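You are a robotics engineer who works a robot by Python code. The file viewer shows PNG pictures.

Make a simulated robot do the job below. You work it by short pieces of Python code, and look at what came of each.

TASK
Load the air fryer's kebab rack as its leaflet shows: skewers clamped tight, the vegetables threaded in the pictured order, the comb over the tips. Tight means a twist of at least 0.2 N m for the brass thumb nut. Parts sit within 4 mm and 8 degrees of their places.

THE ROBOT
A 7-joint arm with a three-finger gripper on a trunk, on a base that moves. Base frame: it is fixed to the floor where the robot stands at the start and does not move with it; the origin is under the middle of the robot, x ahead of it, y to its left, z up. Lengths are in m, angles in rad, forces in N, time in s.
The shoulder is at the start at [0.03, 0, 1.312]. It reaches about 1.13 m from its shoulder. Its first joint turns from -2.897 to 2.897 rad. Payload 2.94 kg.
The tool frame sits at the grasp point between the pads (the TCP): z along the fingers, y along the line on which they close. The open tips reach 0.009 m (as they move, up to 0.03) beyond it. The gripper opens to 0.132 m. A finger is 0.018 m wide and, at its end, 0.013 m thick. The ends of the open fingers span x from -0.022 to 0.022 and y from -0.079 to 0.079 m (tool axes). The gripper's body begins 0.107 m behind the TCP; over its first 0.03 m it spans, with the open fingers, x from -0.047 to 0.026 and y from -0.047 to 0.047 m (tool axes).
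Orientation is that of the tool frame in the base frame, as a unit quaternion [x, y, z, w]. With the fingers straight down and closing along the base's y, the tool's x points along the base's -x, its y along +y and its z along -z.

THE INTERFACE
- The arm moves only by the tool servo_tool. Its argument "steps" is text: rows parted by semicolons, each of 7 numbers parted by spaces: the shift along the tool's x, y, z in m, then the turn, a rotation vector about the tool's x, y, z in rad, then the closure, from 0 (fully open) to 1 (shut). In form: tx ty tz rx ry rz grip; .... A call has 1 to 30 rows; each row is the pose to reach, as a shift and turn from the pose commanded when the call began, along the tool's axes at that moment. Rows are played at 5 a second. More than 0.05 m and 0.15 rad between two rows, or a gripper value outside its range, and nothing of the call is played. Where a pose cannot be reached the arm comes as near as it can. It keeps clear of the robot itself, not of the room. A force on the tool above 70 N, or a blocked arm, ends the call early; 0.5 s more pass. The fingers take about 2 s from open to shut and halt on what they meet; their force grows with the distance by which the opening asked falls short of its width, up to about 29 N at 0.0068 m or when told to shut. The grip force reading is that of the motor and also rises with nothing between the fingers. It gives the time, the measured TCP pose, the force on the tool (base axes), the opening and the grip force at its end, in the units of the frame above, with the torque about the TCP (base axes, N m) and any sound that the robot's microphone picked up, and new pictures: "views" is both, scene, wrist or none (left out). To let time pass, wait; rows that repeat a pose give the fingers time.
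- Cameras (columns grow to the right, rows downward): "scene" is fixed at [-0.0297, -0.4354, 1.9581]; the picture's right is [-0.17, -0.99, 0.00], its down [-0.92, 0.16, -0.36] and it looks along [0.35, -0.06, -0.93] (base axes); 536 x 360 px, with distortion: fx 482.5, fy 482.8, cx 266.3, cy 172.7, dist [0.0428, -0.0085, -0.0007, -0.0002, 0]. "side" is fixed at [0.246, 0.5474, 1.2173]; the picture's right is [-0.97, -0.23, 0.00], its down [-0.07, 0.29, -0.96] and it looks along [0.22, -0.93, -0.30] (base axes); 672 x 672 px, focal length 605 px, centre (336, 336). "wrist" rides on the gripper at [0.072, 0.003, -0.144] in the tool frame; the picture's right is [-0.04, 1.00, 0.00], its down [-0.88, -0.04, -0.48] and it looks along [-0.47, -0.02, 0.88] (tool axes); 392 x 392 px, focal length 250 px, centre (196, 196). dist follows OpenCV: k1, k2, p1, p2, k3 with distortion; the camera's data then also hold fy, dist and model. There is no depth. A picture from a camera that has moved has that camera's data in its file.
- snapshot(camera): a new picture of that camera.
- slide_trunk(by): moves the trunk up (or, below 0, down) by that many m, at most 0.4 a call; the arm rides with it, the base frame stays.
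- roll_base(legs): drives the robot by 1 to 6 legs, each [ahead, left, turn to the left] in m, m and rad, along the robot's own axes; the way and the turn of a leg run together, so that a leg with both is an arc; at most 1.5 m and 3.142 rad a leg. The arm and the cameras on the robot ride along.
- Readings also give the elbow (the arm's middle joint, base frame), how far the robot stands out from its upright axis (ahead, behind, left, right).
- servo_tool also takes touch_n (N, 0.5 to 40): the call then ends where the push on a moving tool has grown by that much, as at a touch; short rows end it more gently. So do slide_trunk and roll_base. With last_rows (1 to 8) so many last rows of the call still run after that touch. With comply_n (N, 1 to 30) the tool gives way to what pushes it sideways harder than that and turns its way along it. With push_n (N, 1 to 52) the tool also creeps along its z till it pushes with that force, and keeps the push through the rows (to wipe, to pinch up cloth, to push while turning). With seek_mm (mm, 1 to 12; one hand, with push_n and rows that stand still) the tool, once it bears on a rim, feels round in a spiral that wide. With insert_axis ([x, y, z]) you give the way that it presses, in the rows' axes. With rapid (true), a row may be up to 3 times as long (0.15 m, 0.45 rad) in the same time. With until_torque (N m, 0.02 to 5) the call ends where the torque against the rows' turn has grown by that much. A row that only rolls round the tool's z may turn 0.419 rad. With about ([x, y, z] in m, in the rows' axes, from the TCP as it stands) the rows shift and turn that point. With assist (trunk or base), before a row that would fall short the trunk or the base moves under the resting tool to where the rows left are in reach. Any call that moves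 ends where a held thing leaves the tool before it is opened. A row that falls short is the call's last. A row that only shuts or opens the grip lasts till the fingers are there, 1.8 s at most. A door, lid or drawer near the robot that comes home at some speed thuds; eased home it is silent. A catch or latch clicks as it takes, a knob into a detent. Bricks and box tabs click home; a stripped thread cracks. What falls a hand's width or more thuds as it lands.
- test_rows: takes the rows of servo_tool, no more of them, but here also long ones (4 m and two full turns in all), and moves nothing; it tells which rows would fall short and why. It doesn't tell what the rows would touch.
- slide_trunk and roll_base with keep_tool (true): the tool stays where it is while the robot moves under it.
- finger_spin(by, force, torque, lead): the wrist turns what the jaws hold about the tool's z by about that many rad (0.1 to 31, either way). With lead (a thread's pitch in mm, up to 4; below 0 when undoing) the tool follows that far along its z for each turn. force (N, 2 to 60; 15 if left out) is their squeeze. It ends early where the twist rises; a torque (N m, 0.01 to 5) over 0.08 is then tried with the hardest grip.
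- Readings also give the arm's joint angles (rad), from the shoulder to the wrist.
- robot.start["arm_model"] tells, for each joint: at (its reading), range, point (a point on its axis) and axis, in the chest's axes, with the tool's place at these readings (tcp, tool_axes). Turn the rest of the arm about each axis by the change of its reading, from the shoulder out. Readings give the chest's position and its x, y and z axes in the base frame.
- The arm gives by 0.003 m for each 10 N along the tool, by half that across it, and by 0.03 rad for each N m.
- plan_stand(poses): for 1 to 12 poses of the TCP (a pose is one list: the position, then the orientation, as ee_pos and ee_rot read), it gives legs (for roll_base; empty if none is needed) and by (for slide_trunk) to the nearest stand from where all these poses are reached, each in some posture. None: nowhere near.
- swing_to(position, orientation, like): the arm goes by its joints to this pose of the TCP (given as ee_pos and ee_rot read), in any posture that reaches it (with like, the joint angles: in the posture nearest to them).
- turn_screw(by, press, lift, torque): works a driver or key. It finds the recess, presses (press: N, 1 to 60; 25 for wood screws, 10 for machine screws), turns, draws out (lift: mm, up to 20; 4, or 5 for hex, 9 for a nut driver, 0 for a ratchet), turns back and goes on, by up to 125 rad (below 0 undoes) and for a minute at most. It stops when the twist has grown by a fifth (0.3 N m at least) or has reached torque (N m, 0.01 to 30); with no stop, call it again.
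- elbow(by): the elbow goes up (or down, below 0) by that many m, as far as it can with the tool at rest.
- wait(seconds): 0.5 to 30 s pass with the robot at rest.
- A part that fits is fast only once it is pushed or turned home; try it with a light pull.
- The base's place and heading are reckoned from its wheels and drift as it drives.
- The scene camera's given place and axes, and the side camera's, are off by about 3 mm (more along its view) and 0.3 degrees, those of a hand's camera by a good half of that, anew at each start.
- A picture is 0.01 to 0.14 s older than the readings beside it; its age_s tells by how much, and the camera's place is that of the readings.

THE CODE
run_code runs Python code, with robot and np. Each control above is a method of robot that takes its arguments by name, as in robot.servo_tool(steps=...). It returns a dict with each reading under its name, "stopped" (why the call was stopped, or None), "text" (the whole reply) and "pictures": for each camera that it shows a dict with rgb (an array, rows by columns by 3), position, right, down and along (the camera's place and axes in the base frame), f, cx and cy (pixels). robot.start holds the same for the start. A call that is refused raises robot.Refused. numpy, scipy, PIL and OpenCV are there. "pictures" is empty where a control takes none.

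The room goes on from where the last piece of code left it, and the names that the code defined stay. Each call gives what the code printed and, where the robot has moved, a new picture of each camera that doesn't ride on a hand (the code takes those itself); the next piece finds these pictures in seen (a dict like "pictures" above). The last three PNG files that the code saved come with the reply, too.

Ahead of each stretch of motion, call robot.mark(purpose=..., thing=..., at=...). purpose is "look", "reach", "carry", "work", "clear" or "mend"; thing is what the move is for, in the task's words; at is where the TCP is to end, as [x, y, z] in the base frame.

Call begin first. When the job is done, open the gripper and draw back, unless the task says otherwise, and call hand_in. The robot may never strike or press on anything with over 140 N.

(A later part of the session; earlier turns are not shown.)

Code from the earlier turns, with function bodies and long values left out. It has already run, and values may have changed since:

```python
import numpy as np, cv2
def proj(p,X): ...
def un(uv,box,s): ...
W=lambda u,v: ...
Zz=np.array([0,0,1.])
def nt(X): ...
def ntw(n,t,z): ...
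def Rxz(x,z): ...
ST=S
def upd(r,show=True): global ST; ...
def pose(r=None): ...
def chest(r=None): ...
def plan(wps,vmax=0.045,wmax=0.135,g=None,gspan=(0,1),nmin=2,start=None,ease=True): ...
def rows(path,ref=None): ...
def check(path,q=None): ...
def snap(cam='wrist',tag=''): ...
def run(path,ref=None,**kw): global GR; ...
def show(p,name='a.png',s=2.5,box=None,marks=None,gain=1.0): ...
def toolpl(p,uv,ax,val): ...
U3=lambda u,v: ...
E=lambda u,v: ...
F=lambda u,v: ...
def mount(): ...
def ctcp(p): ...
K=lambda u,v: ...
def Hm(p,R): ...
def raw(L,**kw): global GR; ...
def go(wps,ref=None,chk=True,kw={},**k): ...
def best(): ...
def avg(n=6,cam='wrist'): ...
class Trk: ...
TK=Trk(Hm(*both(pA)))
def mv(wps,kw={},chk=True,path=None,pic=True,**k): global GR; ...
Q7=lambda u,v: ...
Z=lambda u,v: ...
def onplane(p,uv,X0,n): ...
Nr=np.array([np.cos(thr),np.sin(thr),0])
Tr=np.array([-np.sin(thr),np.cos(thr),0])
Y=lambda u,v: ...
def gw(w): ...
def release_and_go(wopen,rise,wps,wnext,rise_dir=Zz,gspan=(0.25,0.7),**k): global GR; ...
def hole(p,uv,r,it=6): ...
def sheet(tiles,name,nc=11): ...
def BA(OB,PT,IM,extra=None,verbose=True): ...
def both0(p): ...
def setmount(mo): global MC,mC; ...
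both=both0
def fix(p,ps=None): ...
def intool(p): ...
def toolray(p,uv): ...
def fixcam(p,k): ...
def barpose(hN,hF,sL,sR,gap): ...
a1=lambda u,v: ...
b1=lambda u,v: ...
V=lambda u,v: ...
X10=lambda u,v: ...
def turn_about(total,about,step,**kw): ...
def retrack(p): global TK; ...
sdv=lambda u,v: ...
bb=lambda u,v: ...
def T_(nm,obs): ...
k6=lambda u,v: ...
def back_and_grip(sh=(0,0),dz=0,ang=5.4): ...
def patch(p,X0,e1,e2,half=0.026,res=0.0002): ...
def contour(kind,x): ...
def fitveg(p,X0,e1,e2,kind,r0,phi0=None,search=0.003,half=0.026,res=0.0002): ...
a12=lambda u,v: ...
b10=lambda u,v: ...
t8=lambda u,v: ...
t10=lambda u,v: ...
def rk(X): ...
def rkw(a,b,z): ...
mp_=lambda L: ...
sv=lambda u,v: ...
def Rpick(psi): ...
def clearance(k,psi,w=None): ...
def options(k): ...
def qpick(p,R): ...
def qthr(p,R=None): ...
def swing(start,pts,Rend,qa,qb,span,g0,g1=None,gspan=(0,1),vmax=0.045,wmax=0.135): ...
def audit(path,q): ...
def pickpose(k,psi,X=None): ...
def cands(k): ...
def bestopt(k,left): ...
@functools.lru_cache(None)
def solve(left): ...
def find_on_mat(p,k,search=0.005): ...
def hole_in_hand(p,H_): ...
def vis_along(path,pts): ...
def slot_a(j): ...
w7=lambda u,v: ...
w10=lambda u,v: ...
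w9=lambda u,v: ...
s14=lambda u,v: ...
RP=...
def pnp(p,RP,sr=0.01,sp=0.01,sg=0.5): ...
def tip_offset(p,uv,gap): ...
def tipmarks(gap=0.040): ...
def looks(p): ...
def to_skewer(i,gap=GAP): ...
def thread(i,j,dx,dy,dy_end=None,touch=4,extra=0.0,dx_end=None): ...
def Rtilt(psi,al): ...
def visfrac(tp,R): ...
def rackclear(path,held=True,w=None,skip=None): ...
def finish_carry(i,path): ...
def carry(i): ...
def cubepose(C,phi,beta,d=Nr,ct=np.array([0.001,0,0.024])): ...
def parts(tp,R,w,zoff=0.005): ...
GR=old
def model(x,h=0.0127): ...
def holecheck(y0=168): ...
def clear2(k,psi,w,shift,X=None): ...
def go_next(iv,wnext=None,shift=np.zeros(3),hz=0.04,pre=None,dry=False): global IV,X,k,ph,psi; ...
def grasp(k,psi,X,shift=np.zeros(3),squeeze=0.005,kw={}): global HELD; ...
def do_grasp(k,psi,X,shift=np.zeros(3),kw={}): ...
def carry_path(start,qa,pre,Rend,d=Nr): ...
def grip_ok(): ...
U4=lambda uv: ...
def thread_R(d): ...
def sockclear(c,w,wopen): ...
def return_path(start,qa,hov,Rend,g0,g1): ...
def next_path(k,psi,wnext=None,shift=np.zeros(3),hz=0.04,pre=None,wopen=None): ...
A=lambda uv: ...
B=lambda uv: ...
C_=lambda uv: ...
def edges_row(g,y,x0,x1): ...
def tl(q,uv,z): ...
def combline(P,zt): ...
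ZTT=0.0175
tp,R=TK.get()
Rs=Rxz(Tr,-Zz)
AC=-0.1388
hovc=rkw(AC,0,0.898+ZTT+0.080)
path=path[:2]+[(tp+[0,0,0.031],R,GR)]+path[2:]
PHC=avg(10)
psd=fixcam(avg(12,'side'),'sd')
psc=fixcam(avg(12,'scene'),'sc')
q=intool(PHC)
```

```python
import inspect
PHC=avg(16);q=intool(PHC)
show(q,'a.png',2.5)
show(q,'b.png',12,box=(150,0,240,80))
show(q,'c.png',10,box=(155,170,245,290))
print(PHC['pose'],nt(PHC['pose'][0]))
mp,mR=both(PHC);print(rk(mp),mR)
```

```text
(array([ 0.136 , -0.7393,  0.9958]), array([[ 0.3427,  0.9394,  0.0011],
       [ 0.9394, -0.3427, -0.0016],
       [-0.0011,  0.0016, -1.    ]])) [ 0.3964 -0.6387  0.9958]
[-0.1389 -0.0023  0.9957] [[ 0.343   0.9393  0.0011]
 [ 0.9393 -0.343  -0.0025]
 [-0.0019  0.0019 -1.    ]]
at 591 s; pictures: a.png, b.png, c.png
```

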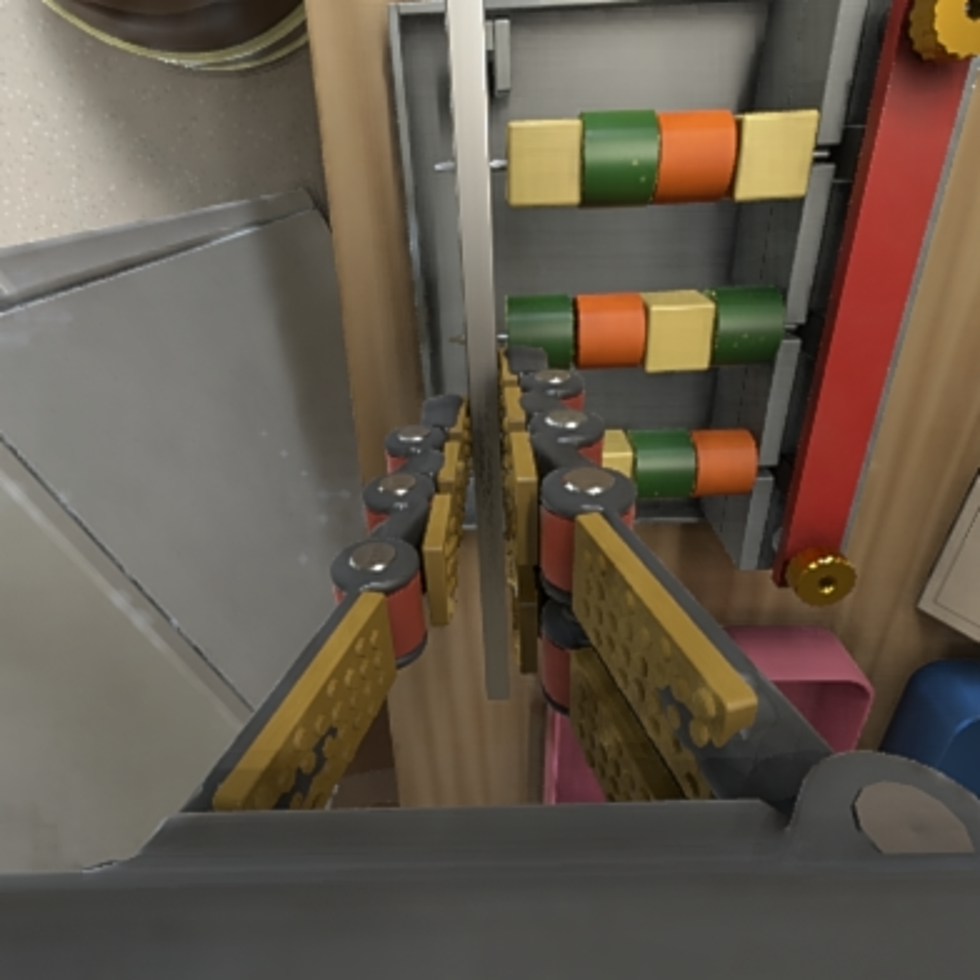

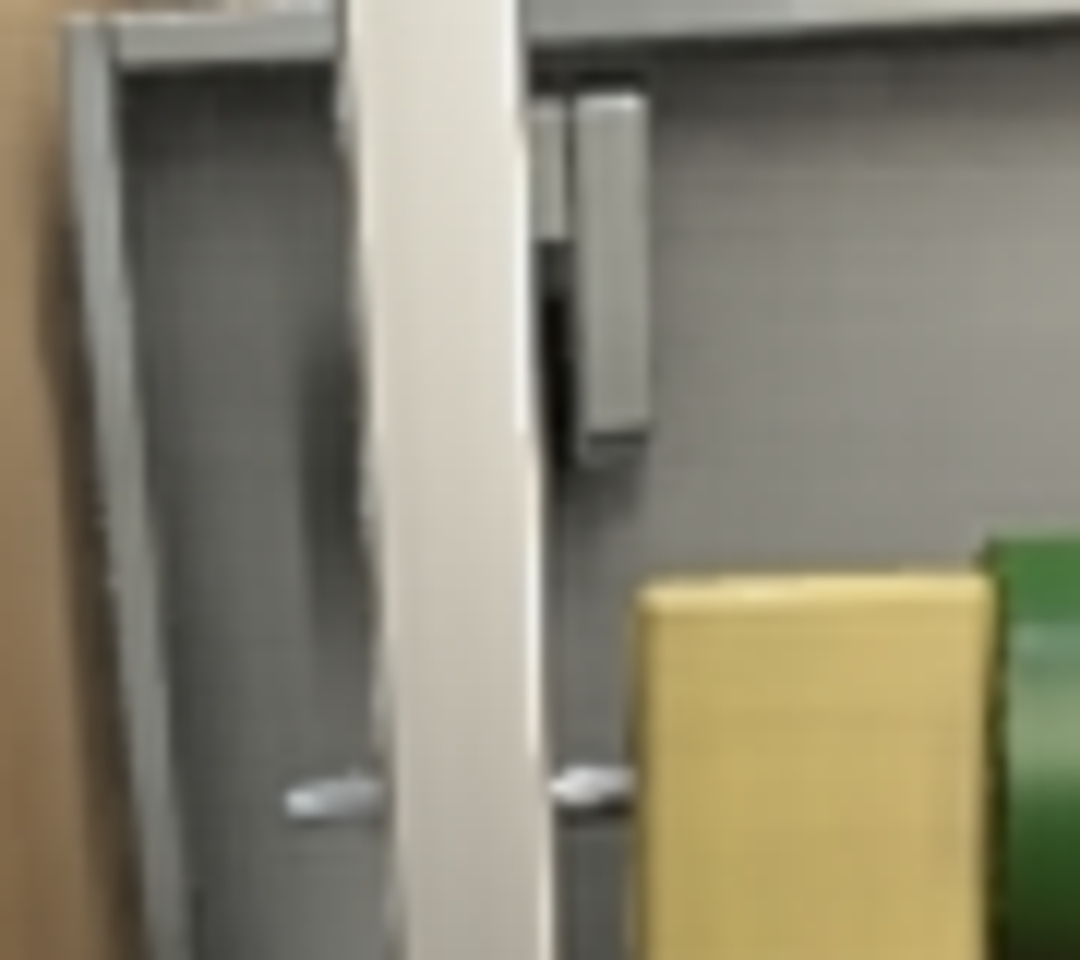

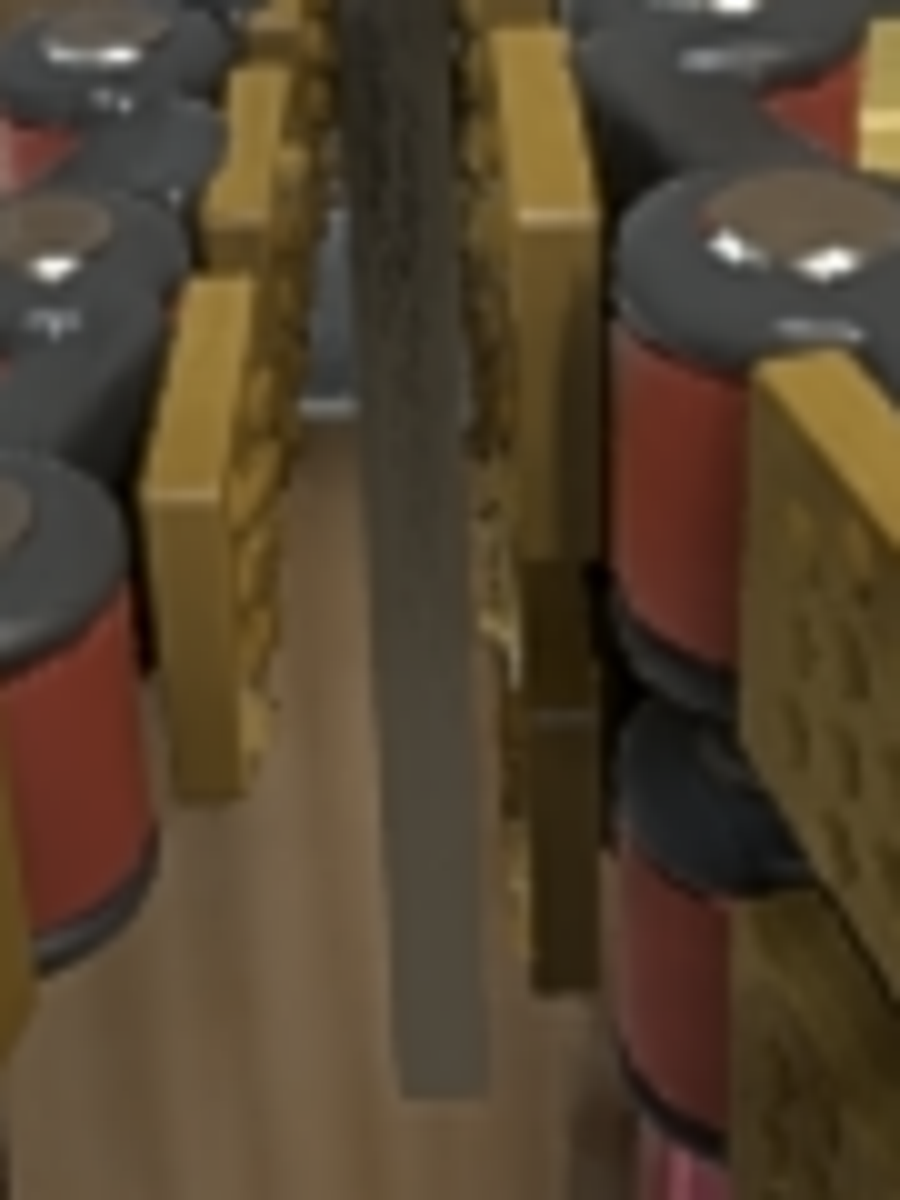

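```python
Z0=0.9958
def T(uv,box,s,zw,q=q):return (tl(q,un(uv,box,s),Z0-zw)*1000).round(2)
print('cam in tool',q['position'])
b=(150,0)
for nm,uv,zw in [('wall inner top',(575,95),0.8525),('wall inner bot',(583,432),0.8525),('wall outer top',(645,95),0.8525),('wall outer bot',(651,432),0.8525),('endwall inner',(550,240),0.8525),('left rod',(590,790),0.877),('left rod2',(350,797),0.877),('left tip',(285,803),0.877),('cube rear',(640,600),0.889),('cube rear2',(640,950),0.889),('tray corner',(115,70),0.836),('tray edge',(195,950),0.836)]:
    print(nm,T(uv,b,12,zw))
b=(160,115)
for nm,uv,zw in [('mid rod',(490,243),0.877),('mid tip',(235,252),0.877)]:
    print(nm,T(uv,b,12,zw))
print(pnp)
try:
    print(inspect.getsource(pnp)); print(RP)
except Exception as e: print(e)
```

```text
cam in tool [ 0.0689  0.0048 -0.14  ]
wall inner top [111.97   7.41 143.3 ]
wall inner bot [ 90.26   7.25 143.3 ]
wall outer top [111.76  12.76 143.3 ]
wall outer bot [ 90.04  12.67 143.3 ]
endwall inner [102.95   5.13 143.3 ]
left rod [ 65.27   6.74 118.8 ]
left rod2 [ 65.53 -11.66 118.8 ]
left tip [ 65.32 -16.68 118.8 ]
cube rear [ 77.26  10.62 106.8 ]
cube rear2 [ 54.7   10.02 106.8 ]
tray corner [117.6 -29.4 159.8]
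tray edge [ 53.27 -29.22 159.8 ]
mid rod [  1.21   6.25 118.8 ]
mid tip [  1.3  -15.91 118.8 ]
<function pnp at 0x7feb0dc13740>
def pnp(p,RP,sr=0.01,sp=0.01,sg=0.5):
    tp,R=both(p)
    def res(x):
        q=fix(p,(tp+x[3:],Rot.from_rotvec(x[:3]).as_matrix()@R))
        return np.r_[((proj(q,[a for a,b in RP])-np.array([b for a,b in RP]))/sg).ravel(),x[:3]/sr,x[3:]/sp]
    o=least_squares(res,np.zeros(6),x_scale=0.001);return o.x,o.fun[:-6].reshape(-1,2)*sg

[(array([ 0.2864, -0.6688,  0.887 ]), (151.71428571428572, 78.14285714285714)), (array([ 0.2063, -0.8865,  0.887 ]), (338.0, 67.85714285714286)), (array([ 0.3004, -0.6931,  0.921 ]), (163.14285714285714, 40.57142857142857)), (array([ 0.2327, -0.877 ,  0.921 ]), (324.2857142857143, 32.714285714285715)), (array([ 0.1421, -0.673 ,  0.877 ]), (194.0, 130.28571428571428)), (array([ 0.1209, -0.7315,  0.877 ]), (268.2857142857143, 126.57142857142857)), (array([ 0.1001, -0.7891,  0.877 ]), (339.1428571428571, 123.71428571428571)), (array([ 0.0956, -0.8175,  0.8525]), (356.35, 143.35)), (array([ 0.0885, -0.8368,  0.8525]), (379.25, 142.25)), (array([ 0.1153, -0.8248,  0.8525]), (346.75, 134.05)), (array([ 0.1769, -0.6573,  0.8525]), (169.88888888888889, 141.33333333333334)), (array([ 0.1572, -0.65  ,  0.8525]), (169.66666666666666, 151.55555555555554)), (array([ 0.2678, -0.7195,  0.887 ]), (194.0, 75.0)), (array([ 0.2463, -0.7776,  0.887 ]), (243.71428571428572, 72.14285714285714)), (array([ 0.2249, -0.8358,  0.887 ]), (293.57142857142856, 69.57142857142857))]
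at 591 s; pictures: none, as the robot has not moved
```

```python
show(q,'a.png',6,box=(140,0,300,165))
show(q,'b.png',6,box=(260,0,392,250))
cf=combline(PHC,0.0175)
```

```text
[[74.5, -3.3, 4.0], [69.7, -3.1, 3.9], [64.7, -3.3, 4.2], [59.6, -3.1, 4.1], [54.3, -3.7, 4.1], [-46.4, 4.5, -3.6], [-56.1, 4.1, -3.8], [-66.3, 4.4, 6.0], [-77.1, 4.4, -3.6], [-88.4, 4.6, -3.7], [-95.4, 4.5, -3.7]] slope,off [-0.0052  0.0008]
at 591 s; pictures: a.png, b.png
```

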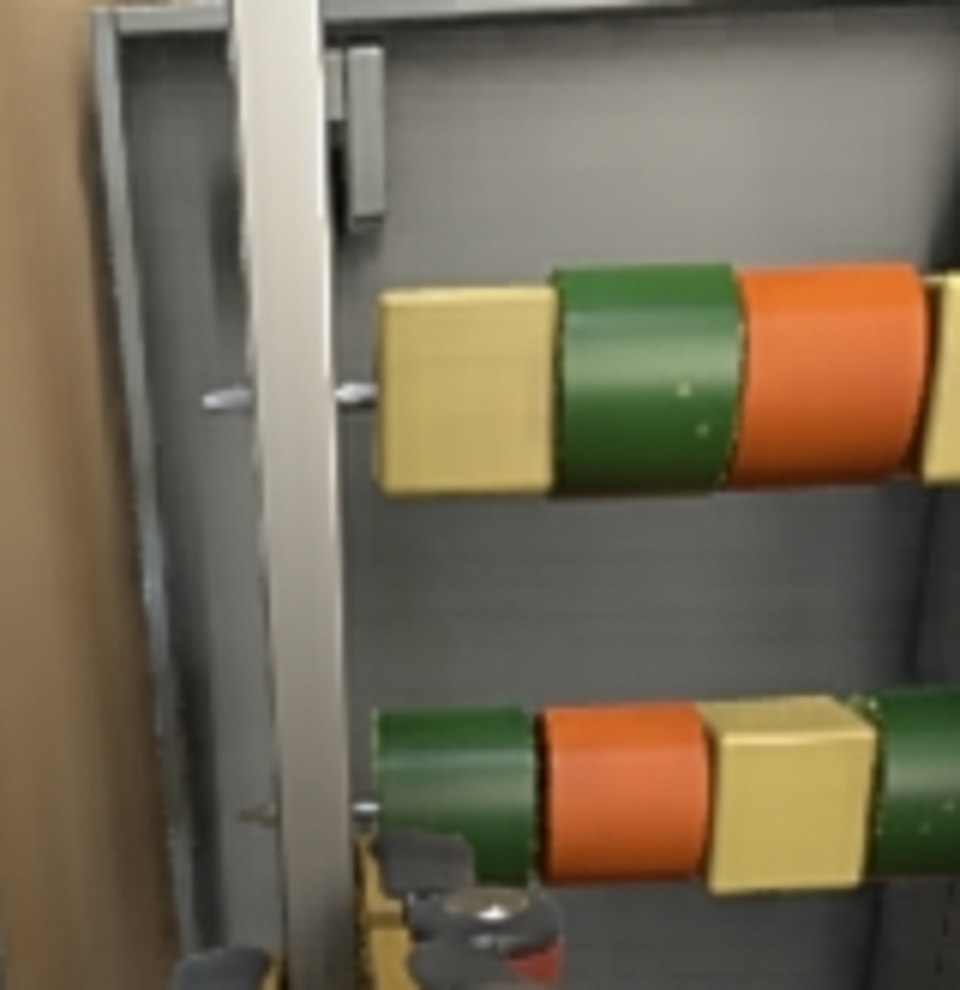

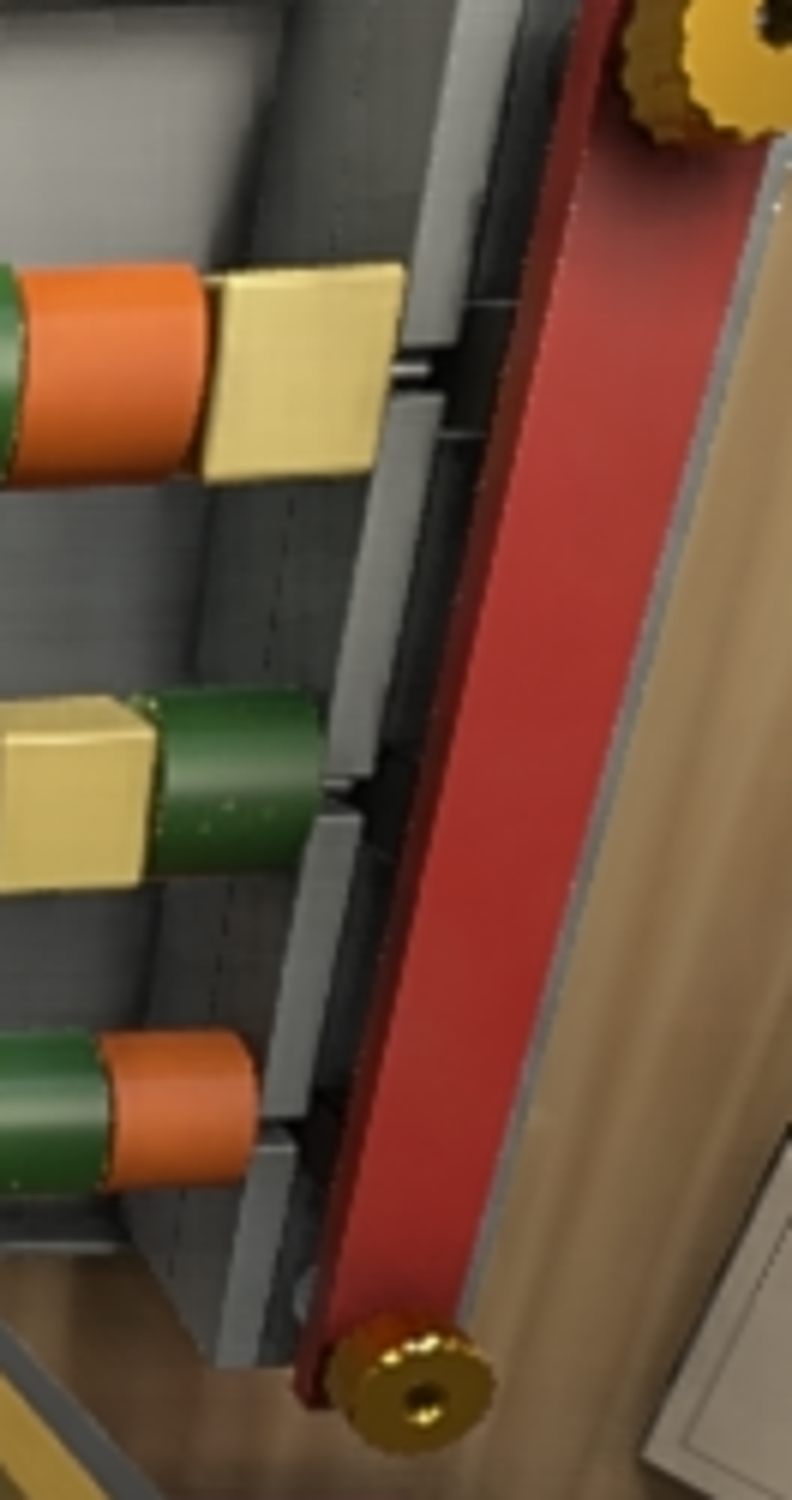

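```python
img=PHC['rgb'].astype(float);g=img.mean(2)
def subedge(r,x0,sgn):
    d=sgn*np.diff(r);i=d.argmax();lo=max(i-1,0);w=np.clip(d[lo:i+2],0,None);return (w*np.arange(lo,lo+len(w))).sum()/w.sum()+0.5+x0
def lineedge(G,ys,f,sgn,zw,hw=3,q=q,Z=None):
    P=[]
    for y in ys:
        c=int(round(f(y)));e=subedge(G[y,c-hw:c+hw+1],c-hw,sgn);P.append(tl(q,(e,y),(Z or Z0)-zw))
    P=np.array(P);c=np.polyfit(P[:,0],P[:,1],1);print('slope %.4f off %.2f rms %.2f'%(c[0],c[1]*1000,1000*np.std(P[:,1]-np.polyval(c,P[:,0]))),'x range',P[[0,-1],0].round(3));return c
def lin(a,b,box,s):
    a=un(a,box,s);b=un(b,box,s);return lambda y:a[0]+(b[0]-a[0])*(y-a[1])/(b[1]-a[1])
ys=list(range(2,42,2))+list(range(82,112,2))+list(range(148,170,2))+list(range(200,225,2))
lineedge(g,ys,lin((460,0),(215,1360),(260,0),6),1,0.887)
ys=list(range(2,52,2))+list(range(70,124,2))+list(range(140,182,2))+list(range(195,225,2))
lineedge(g,ys,lin((520,0),(255,1360),(260,0),6),-1,0.887)
G=img[:,:,0]-img[:,:,2]
lineedge(G,range(8,155,3),lin((92,20),(180,940),(140,0),6),-1,0.836)
G=img[:,:,0]-img[:,:,1]
lineedge(G,range(30,215,3),lin((765,150),(457,1310),(260,0),6),-1,0.905)
for nm,uv in [('slotL',(420,372)),('slotLa',(440,346)),('slotLb',(425,394)),('slotMa',(355,776)),('slotMb',(340,815)),('slotRa',(285,1117)),('slotRb',(272,1145)),('end',(235,1366))]:print(nm,T(uv,(260,0),6,0.887))
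```

```text
slope -0.0013 off 117.32 rms 0.13 x range [ 0.106 -0.109]
slope -0.0027 off 125.70 rms 0.17 x range [ 0.105 -0.108]
slope -0.0075 off -34.05 rms 0.52 x range [ 0.116 -0.029]
slope -0.0003 off 152.35 rms 0.17 x range [ 0.084 -0.083]
slotL [ 63.78 121.49 108.8 ]
slotLa [ 67.02 123.68 108.8 ]
slotLb [ 60.88 122.84 108.8 ]
slotMa [  5.03 123.37 108.8 ]
slotMb [ -1.39 122.12 108.8 ]
slotRa [-57.51 122.58 108.8 ]
slotRb [-63.27 121.16 108.8 ]
end [-113.63  122.1   108.8 ]
at 591 s; pictures: none, as the robot has not moved
```

```python
print(T((632,465),(0,0),2.5,0.889),T((643,330),(0,0),2.5,0.889),T((657,160),(0,0),2.5,0.891),T((575,330),(0,0),2.5,0.891),T((505,315),(0,0),2.5,0.889), tl(q,(199,279.5),0.0175))
p0,R0=TK.get()
tgt=p0+0.0027*Nr+0.0008*Tr;tgt[2]=0.9565
path=[]
for f,fa,fb in [(0.15,0.1,0.8),(0.35,0.35,1),(0.55,0.7,1),(0.75,1,1),(0.92,1,1),(1,1,1),(1,1,1)]:
    p=p0+fa*0.0027*Nr+fb*0.0008*Tr;p[2]=p0[2]+f*(tgt[2]-p0[2]);path.append((p,R0,1.0))
robot.mark(purpose='carry',thing='comb',at=tgt.round(4).tolist())
P1=mv(None,path=path,kw=dict(touch_n=3),chk=False)
P1=avg(16);q1=intool(P1)
show(q1,'a.png',2.5)
show(q1,'b.png',12,box=(150,0,240,80))
psd=fixcam(avg(12,'side'),'sd');show(psd,'c.png',9,box=(455,265,580,375))
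```

```text
[-54.09  61.69 106.8 ] [  5.2   62.01 106.8 ] [ 64.55  61.92 104.8 ] [  6.77  34.95 104.8 ] [ 13.19   7.76 106.8 ] [-0.0995  0.0005  0.0175]
t 593.3 stop None ntz [ 0.3992 -0.636   0.9569] F [-1.1, 0.3, -3.5] T [-0.03, 0.0, -0.01] w 0.0079 gf 29.1 
  q [1.271, 0.213, 0.396, 1.473, 0.002, 1.054, 0.649] elbow [ 0.1549 -0.3328  1.3945] chest z 1.0139 {}
  resid mm [ 0.2 -0.3  0.7] mrad [-2.  -1.1  2. ] to target [ 0.2 -0.3  0.7]
at 593 s; pictures: scene, side, a.png, b.png, c.png
```

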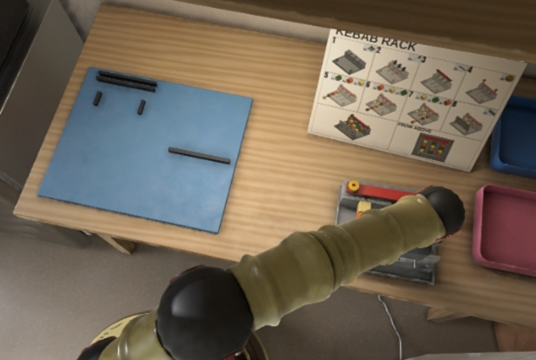

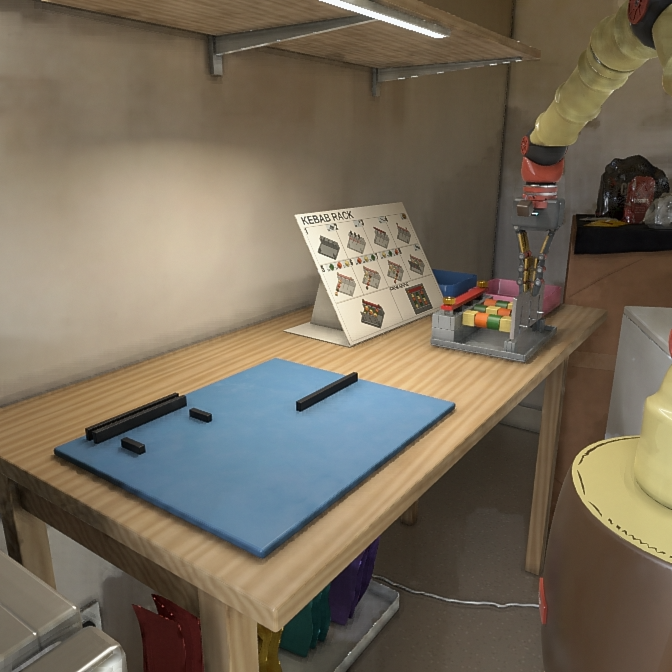

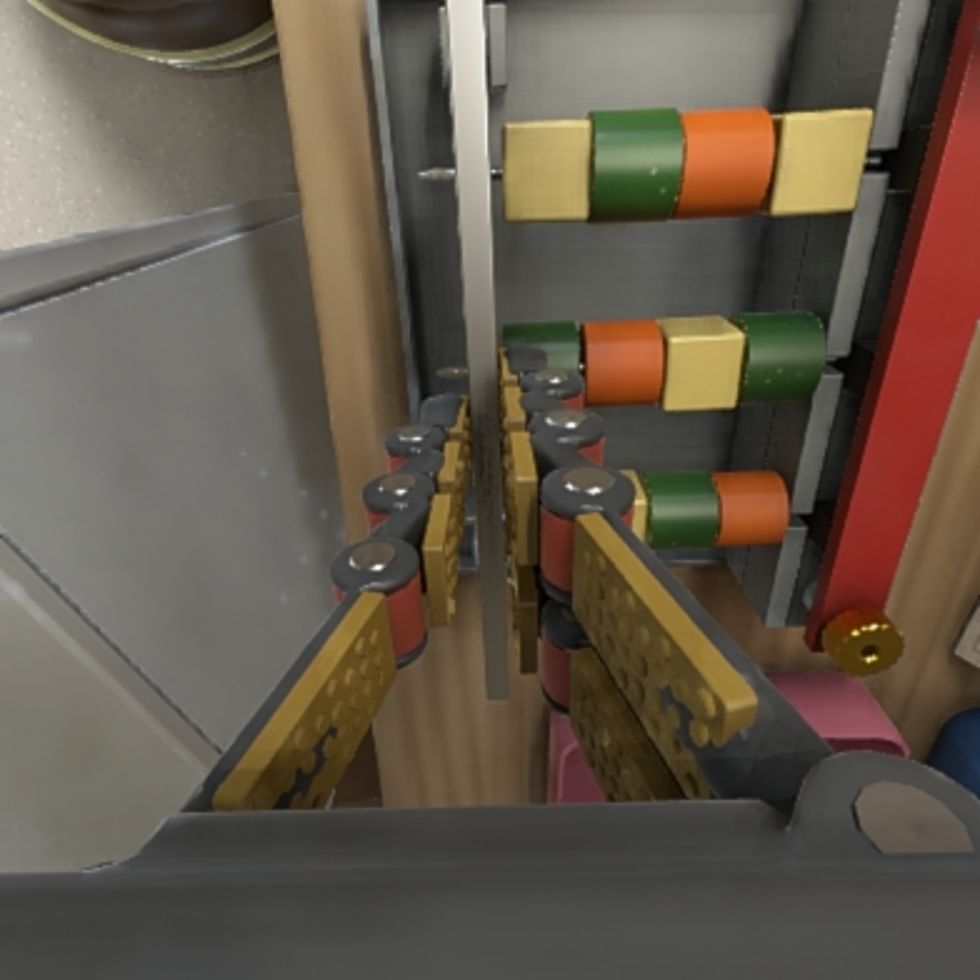

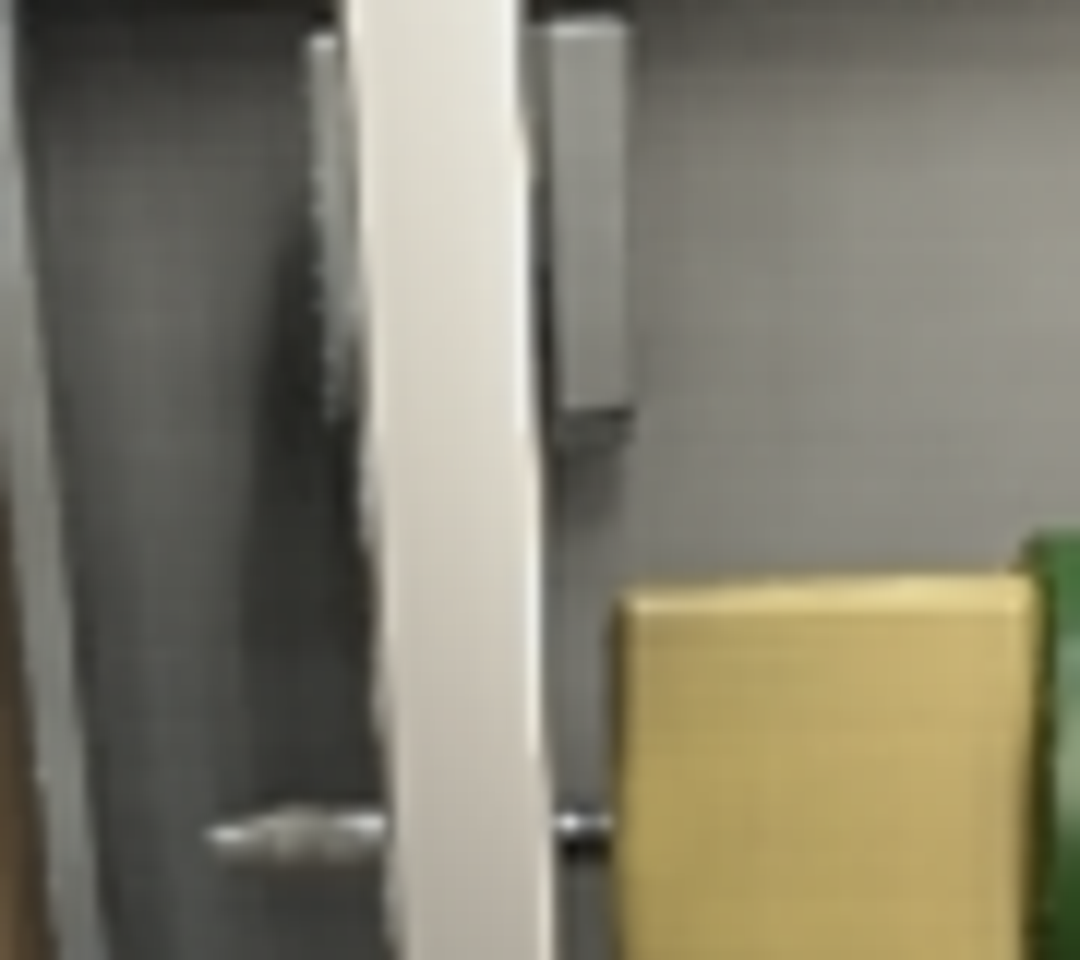

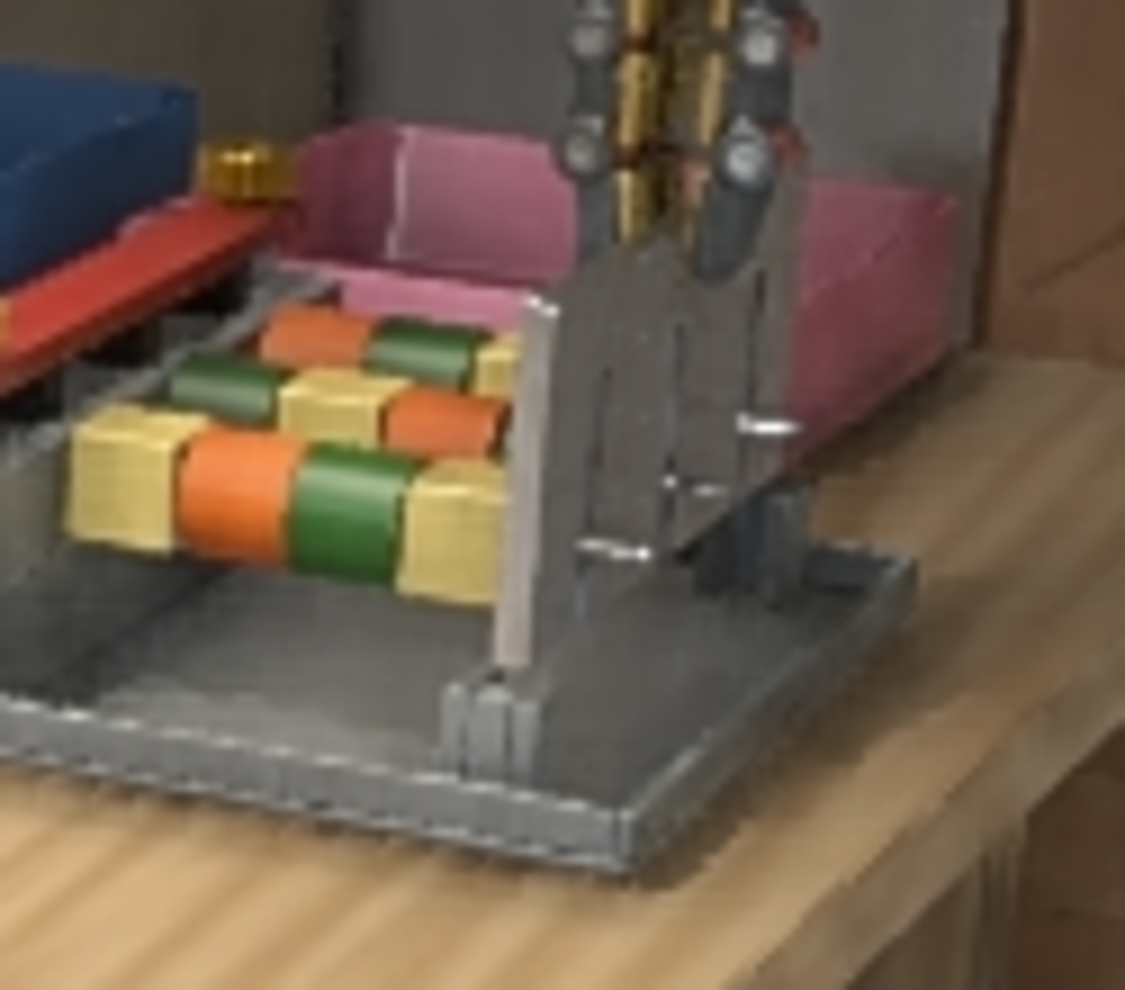

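```python
Z0=0.9569;g=P1['rgb'].astype(float).mean(2);b=(150,0)
c1=lineedge(g,range(4,33,2),lin((308,40),(328,420),b,12),1,0.8525,hw=2,q=q1)
c2=lineedge(g,range(4,33,2),lin((548,40),(562,410),b,12),1,0.8525,hw=2,q=q1)
c3=lineedge(g,range(4,33,2),lin((627,40),(632,410),b,12),-1,0.8525,hw=2,q=q1)
print([np.polyval(c,0.1)*1000 for c in (c1,c2,c3)])
for nm,uv,zw in [('wall end',(590,18),0.8525),('wall inner end',(595,411),0.8525),('left rod',(580,833),0.877),('cube',(622,800),0.889)]:print(nm,T(uv,b,12,zw,q1))
ys=list(range(2,42,2))+list(range(88,122,2))+list(range(164,185,2))+list(range(222,248,2))
lineedge(g,ys,lin((897,0),(766,622),(0,0),2.5),1,0.887,q=q1)
cf=combline(P1,0.0175)
show(q1,'a.png',14,box=(170,195,220,245),gain=1.6)
print(robot.wait(seconds=0.5)['text']) if False else None
```

```text
slope 0.0189 off -12.32 rms 0.15 x range [0.109 0.09 ]
slope 0.0163 off 3.79 rms 0.03 x range [0.108 0.09 ]
slope 0.0277 off 7.35 rms 0.10 x range [0.108 0.09 ]
[np.float64(-10.428398255423035), np.float64(5.421016010916046), np.float64(10.11805577100359)]
wall end [110.07   8.18 104.4 ]
wall inner end [ 88.5    7.78 104.4 ]
left rod [63.34  5.71 79.9 ]
cube [65.35  8.31 67.9 ]
slope -0.0009 off 115.40 rms 0.09 x range [ 0.099 -0.11 ]
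[[74.5, -3.4, 4.0], [69.7, -3.8, 3.9], [64.7, -3.3, 4.3], [59.6, -3.3, 4.0], [54.3, -3.8, 4.1], [-46.0, -5.1, 5.2], [-56.1, 4.7, -3.5], [-66.3, 4.5, 6.1], [-77.1, 4.2, -3.7], [-88.4, 4.3, -3.7], [-95.4, 4.5, -3.7]] slope,off [-0.0059  0.0007]
at 593 s; pictures: a.png
```

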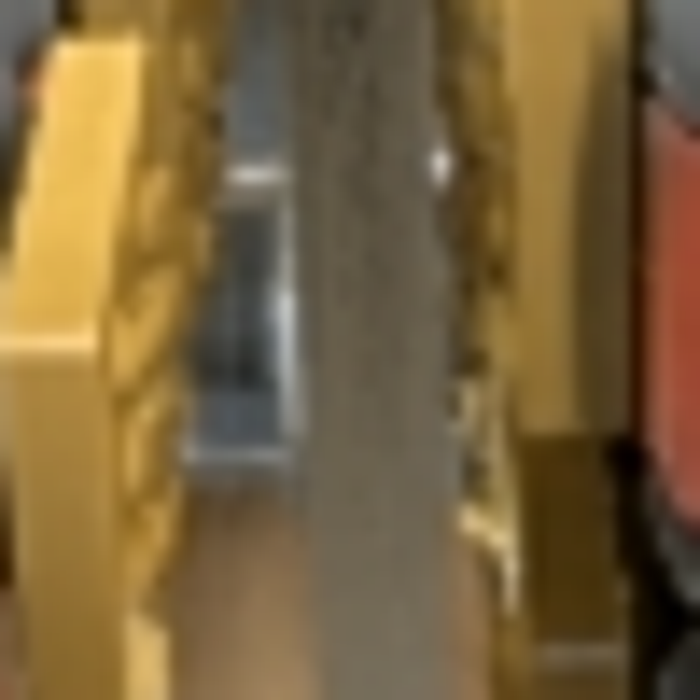

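```python
p0,R0=TK.get();print(p0,rk(p0))
zs=[0.9545,0.9528,0.9515,0.9503,0.9491,0.9479,0.946,0.9425,0.938,0.9335,0.930,0.9275,0.926,0.925,0.924,0.923,0.922,0.921]
path=[]
for z in zs:
    p=p0-0.0004*Tr;p[2]=z;path.append((p,R0,1.0))
robot.mark(purpose='carry',thing='comb',at=[round(path[-1][0][0],4),round(path[-1][0][1],4),0.923])
P2=mv(None,path=path,kw=dict(touch_n=3.5),chk=False)
P2=avg(16);q2=intool(P2)
show(q2,'a.png',2.5)
show(q2,'b.png',12,box=(150,0,240,80))
psd=fixcam(avg(12,'side'),'sd');show(psd,'c.png',9,box=(455,265,580,375))
```

```text
[ 0.1391 -0.7378  0.9567] [-0.1359  0.0004  0.9567]
t 595.1 stop stopped in row 6: the force on the tool changed by as much as was asked; the commanded pose now lies on the row's line, as far along as the tool got ntz [ 0.3992 -0.6375  0.9517] F [0.6, 0.3, -3.1] T [-0.02, -0.05, -0.01] w 0.0079 gf 29.0 
  q [1.271, 0.216, 0.401, 1.475, 0.0, 1.042, 0.649] elbow [ 0.1593 -0.337   1.3929] chest z 1.0139 {}
   ["stopped in row 6: the force on the tool changed by as much as was asked; the commanded pose now lies on the row's line, as far along as the tool got"]
  resid mm [0. 0. 0.] mrad [-3.7 -1.4  1.7] to target [-0.3 -1.2 30.5]
at 595 s; pictures: scene, side, a.png, b.png, c.png
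```

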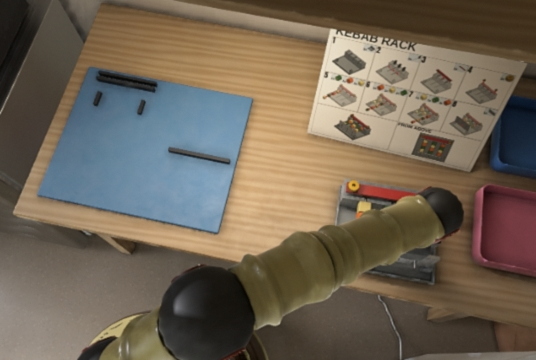

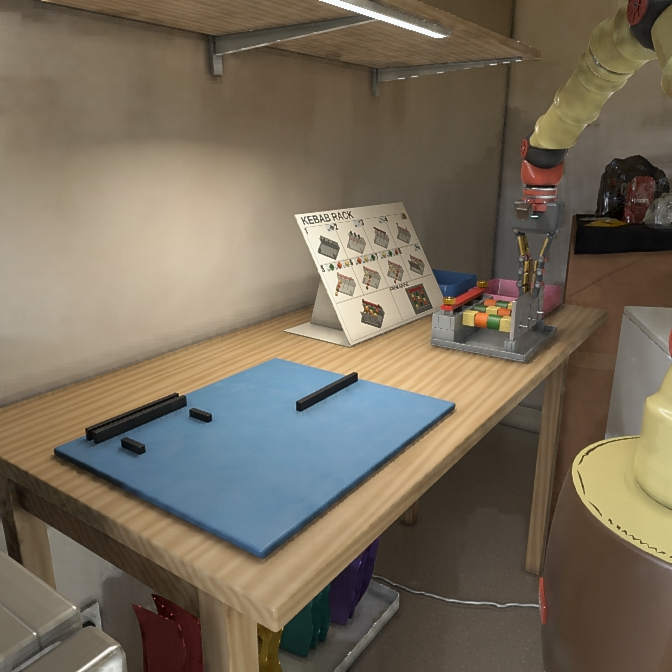

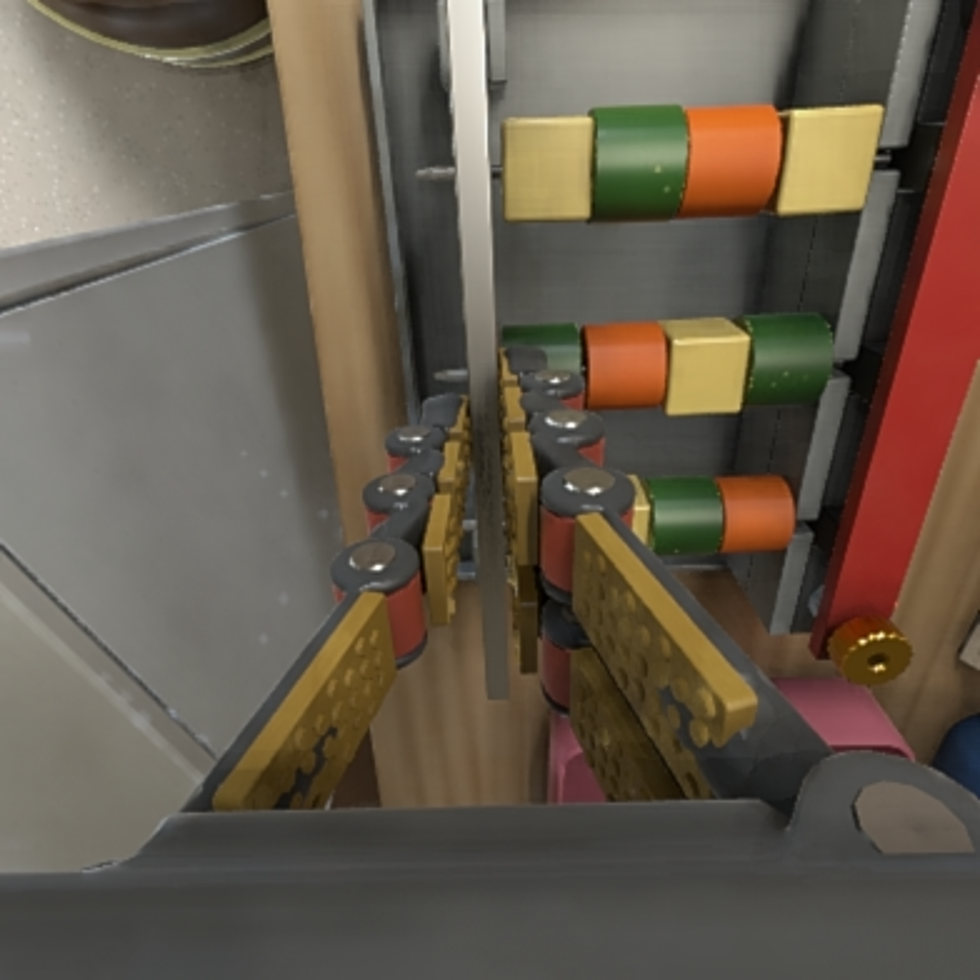

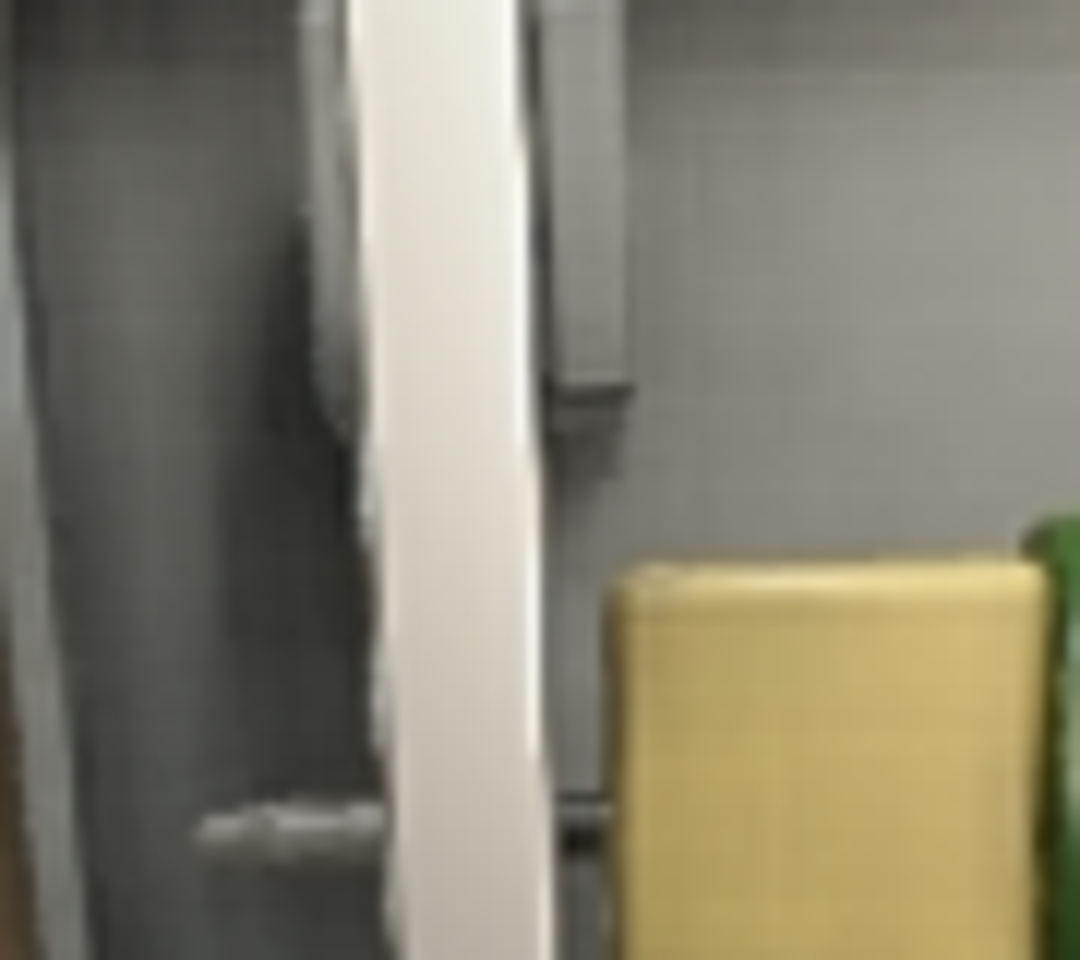

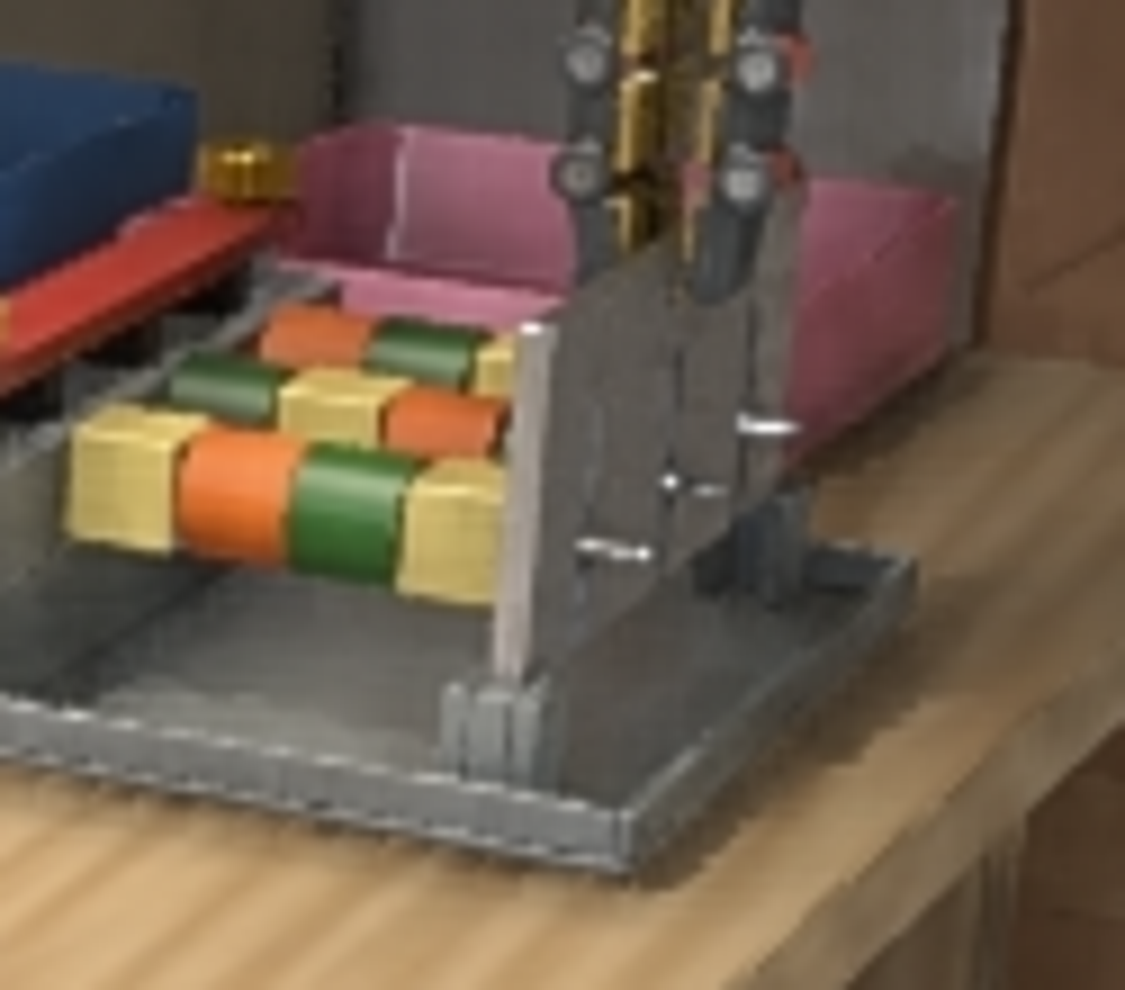

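```python
def sockmeas(P,Z):
    global Z0
    Z0=Z;q_=intool(P);g=P['rgb'].astype(float).mean(2)
    out=[]
    for y0,sg in [(-10.4,1),(5.3,1),(10.1,-1)]:
        A,B=proj(q_,np.array([[0.108,y0/1000,Z-0.8525],[0.090,y0/1000,Z-0.8525]]))
        f=lambda y:A[0]+(B[0]-A[0])*(y-A[1])/(B[1]-A[1])
        c=lineedge(g,range(max(int(A[1]),0)+1,int(B[1])-1,2),f,sg,0.8525,hw=2,q=q_);out.append(np.polyval(c,0.099)*1000)
    print('y',np.round(out,2),'centre',(out[0]+out[2])/2)
    u,v=proj(q_,np.array([[0.0885,0.0078,Z-0.8525]]))[0];u=int(round(u));v=int(round(v))
    e=subedge(g[v-4:v+5,u-1:u+2].mean(1),v-4,-1);print('inner end x',tl(q_,(u,e),Z-0.8525)*1000)
    e=subedge(g[274:285,197:201].mean(1),274,-1);e2=subedge((P['rgb'][274:285,197:201,0].astype(float)-P['rgb'][274:285,197:201,2]).mean(1),274,1);print('comb far end',e,e2,tl(q_,(198.5,e2),0.0175)*1000)
for P,Z in [(PHC,0.9958),(P1,0.9569),(P2,0.9517)]:
    try:sockmeas(P,Z)
    except Exception as e:print(e)
g=P2['rgb'].astype(float).mean(2);Z0=0.9517
for nm,uv in [('slotLa',(895,147)),('slotLb',(888,170)),('slotMa',(845,361)),('slotMb',(840,377)),('slotRa',(803,518)),('slotRb',(800,530)),('end',(780,634))]:print(nm,T(uv,(0,0),2.5,0.887,q2))
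show(q1,'a.png',14,box=(170,195,220,245),gain=1.6)
show(q2,'b.png',14,box=(170,195,220,245),gain=1.6)
show(q2,'c.png',6,box=(280,0,392,270),gain=1.2)
```

```text
slope 0.0018 off -10.02 rms 0.11 x range [0.108 0.092]
slope -0.0728 off 13.58 rms 0.53 x range [0.108 0.092]
slope 0.1985 off -9.08 rms 0.63 x range [0.108 0.092]
y [-9.84  6.37 10.57] centre 0.3659834239143498
inner end x [ 90.4112   8.0918 143.3   ]
comb far end 281.4423076923077 279.4753086419753 [-99.4512   0.0229  17.5   ]
slope 0.0132 off -11.71 rms 0.12 x range [0.108 0.092]
slope 0.0193 off 3.49 rms 0.03 x range [0.108 0.092]
slope 0.0331 off 6.79 rms 0.08 x range [0.107 0.092]
y [-10.4    5.39  10.07] centre -0.16470971590700056
inner end x [ 88.7624   7.6813 104.4   ]
comb far end 281.4230769230769 279.45061728395063 [-99.4211   0.024   17.5   ]
slope 0.0317 off -13.73 rms 0.13 x range [0.107 0.092]
slope -0.0187 off 7.10 rms 0.10 x range [0.107 0.092]
slope 0.0155 off 8.39 rms 0.06 x range [0.108 0.093]
y [-10.6    5.25   9.92] centre -0.3367916281115715
inner end x [89.4841  7.6586 99.2   ]
comb far end 281.343137254902 279.42857142857144 [-99.3943   0.0249  17.5   ]
slotLa [ 65.85 120.55  64.7 ]
slotLb [ 59.98 120.08  64.7 ]
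slotMa [  2.98 120.65  64.7 ]
slotMb [ -2.55 120.23  64.7 ]
slotRa [-58.25 118.73  64.7 ]
slotRb [-63.64 118.64  64.7 ]
end [-115.86  120.33   64.7 ]
at 595 s; pictures: a.png, b.png, c.png
```

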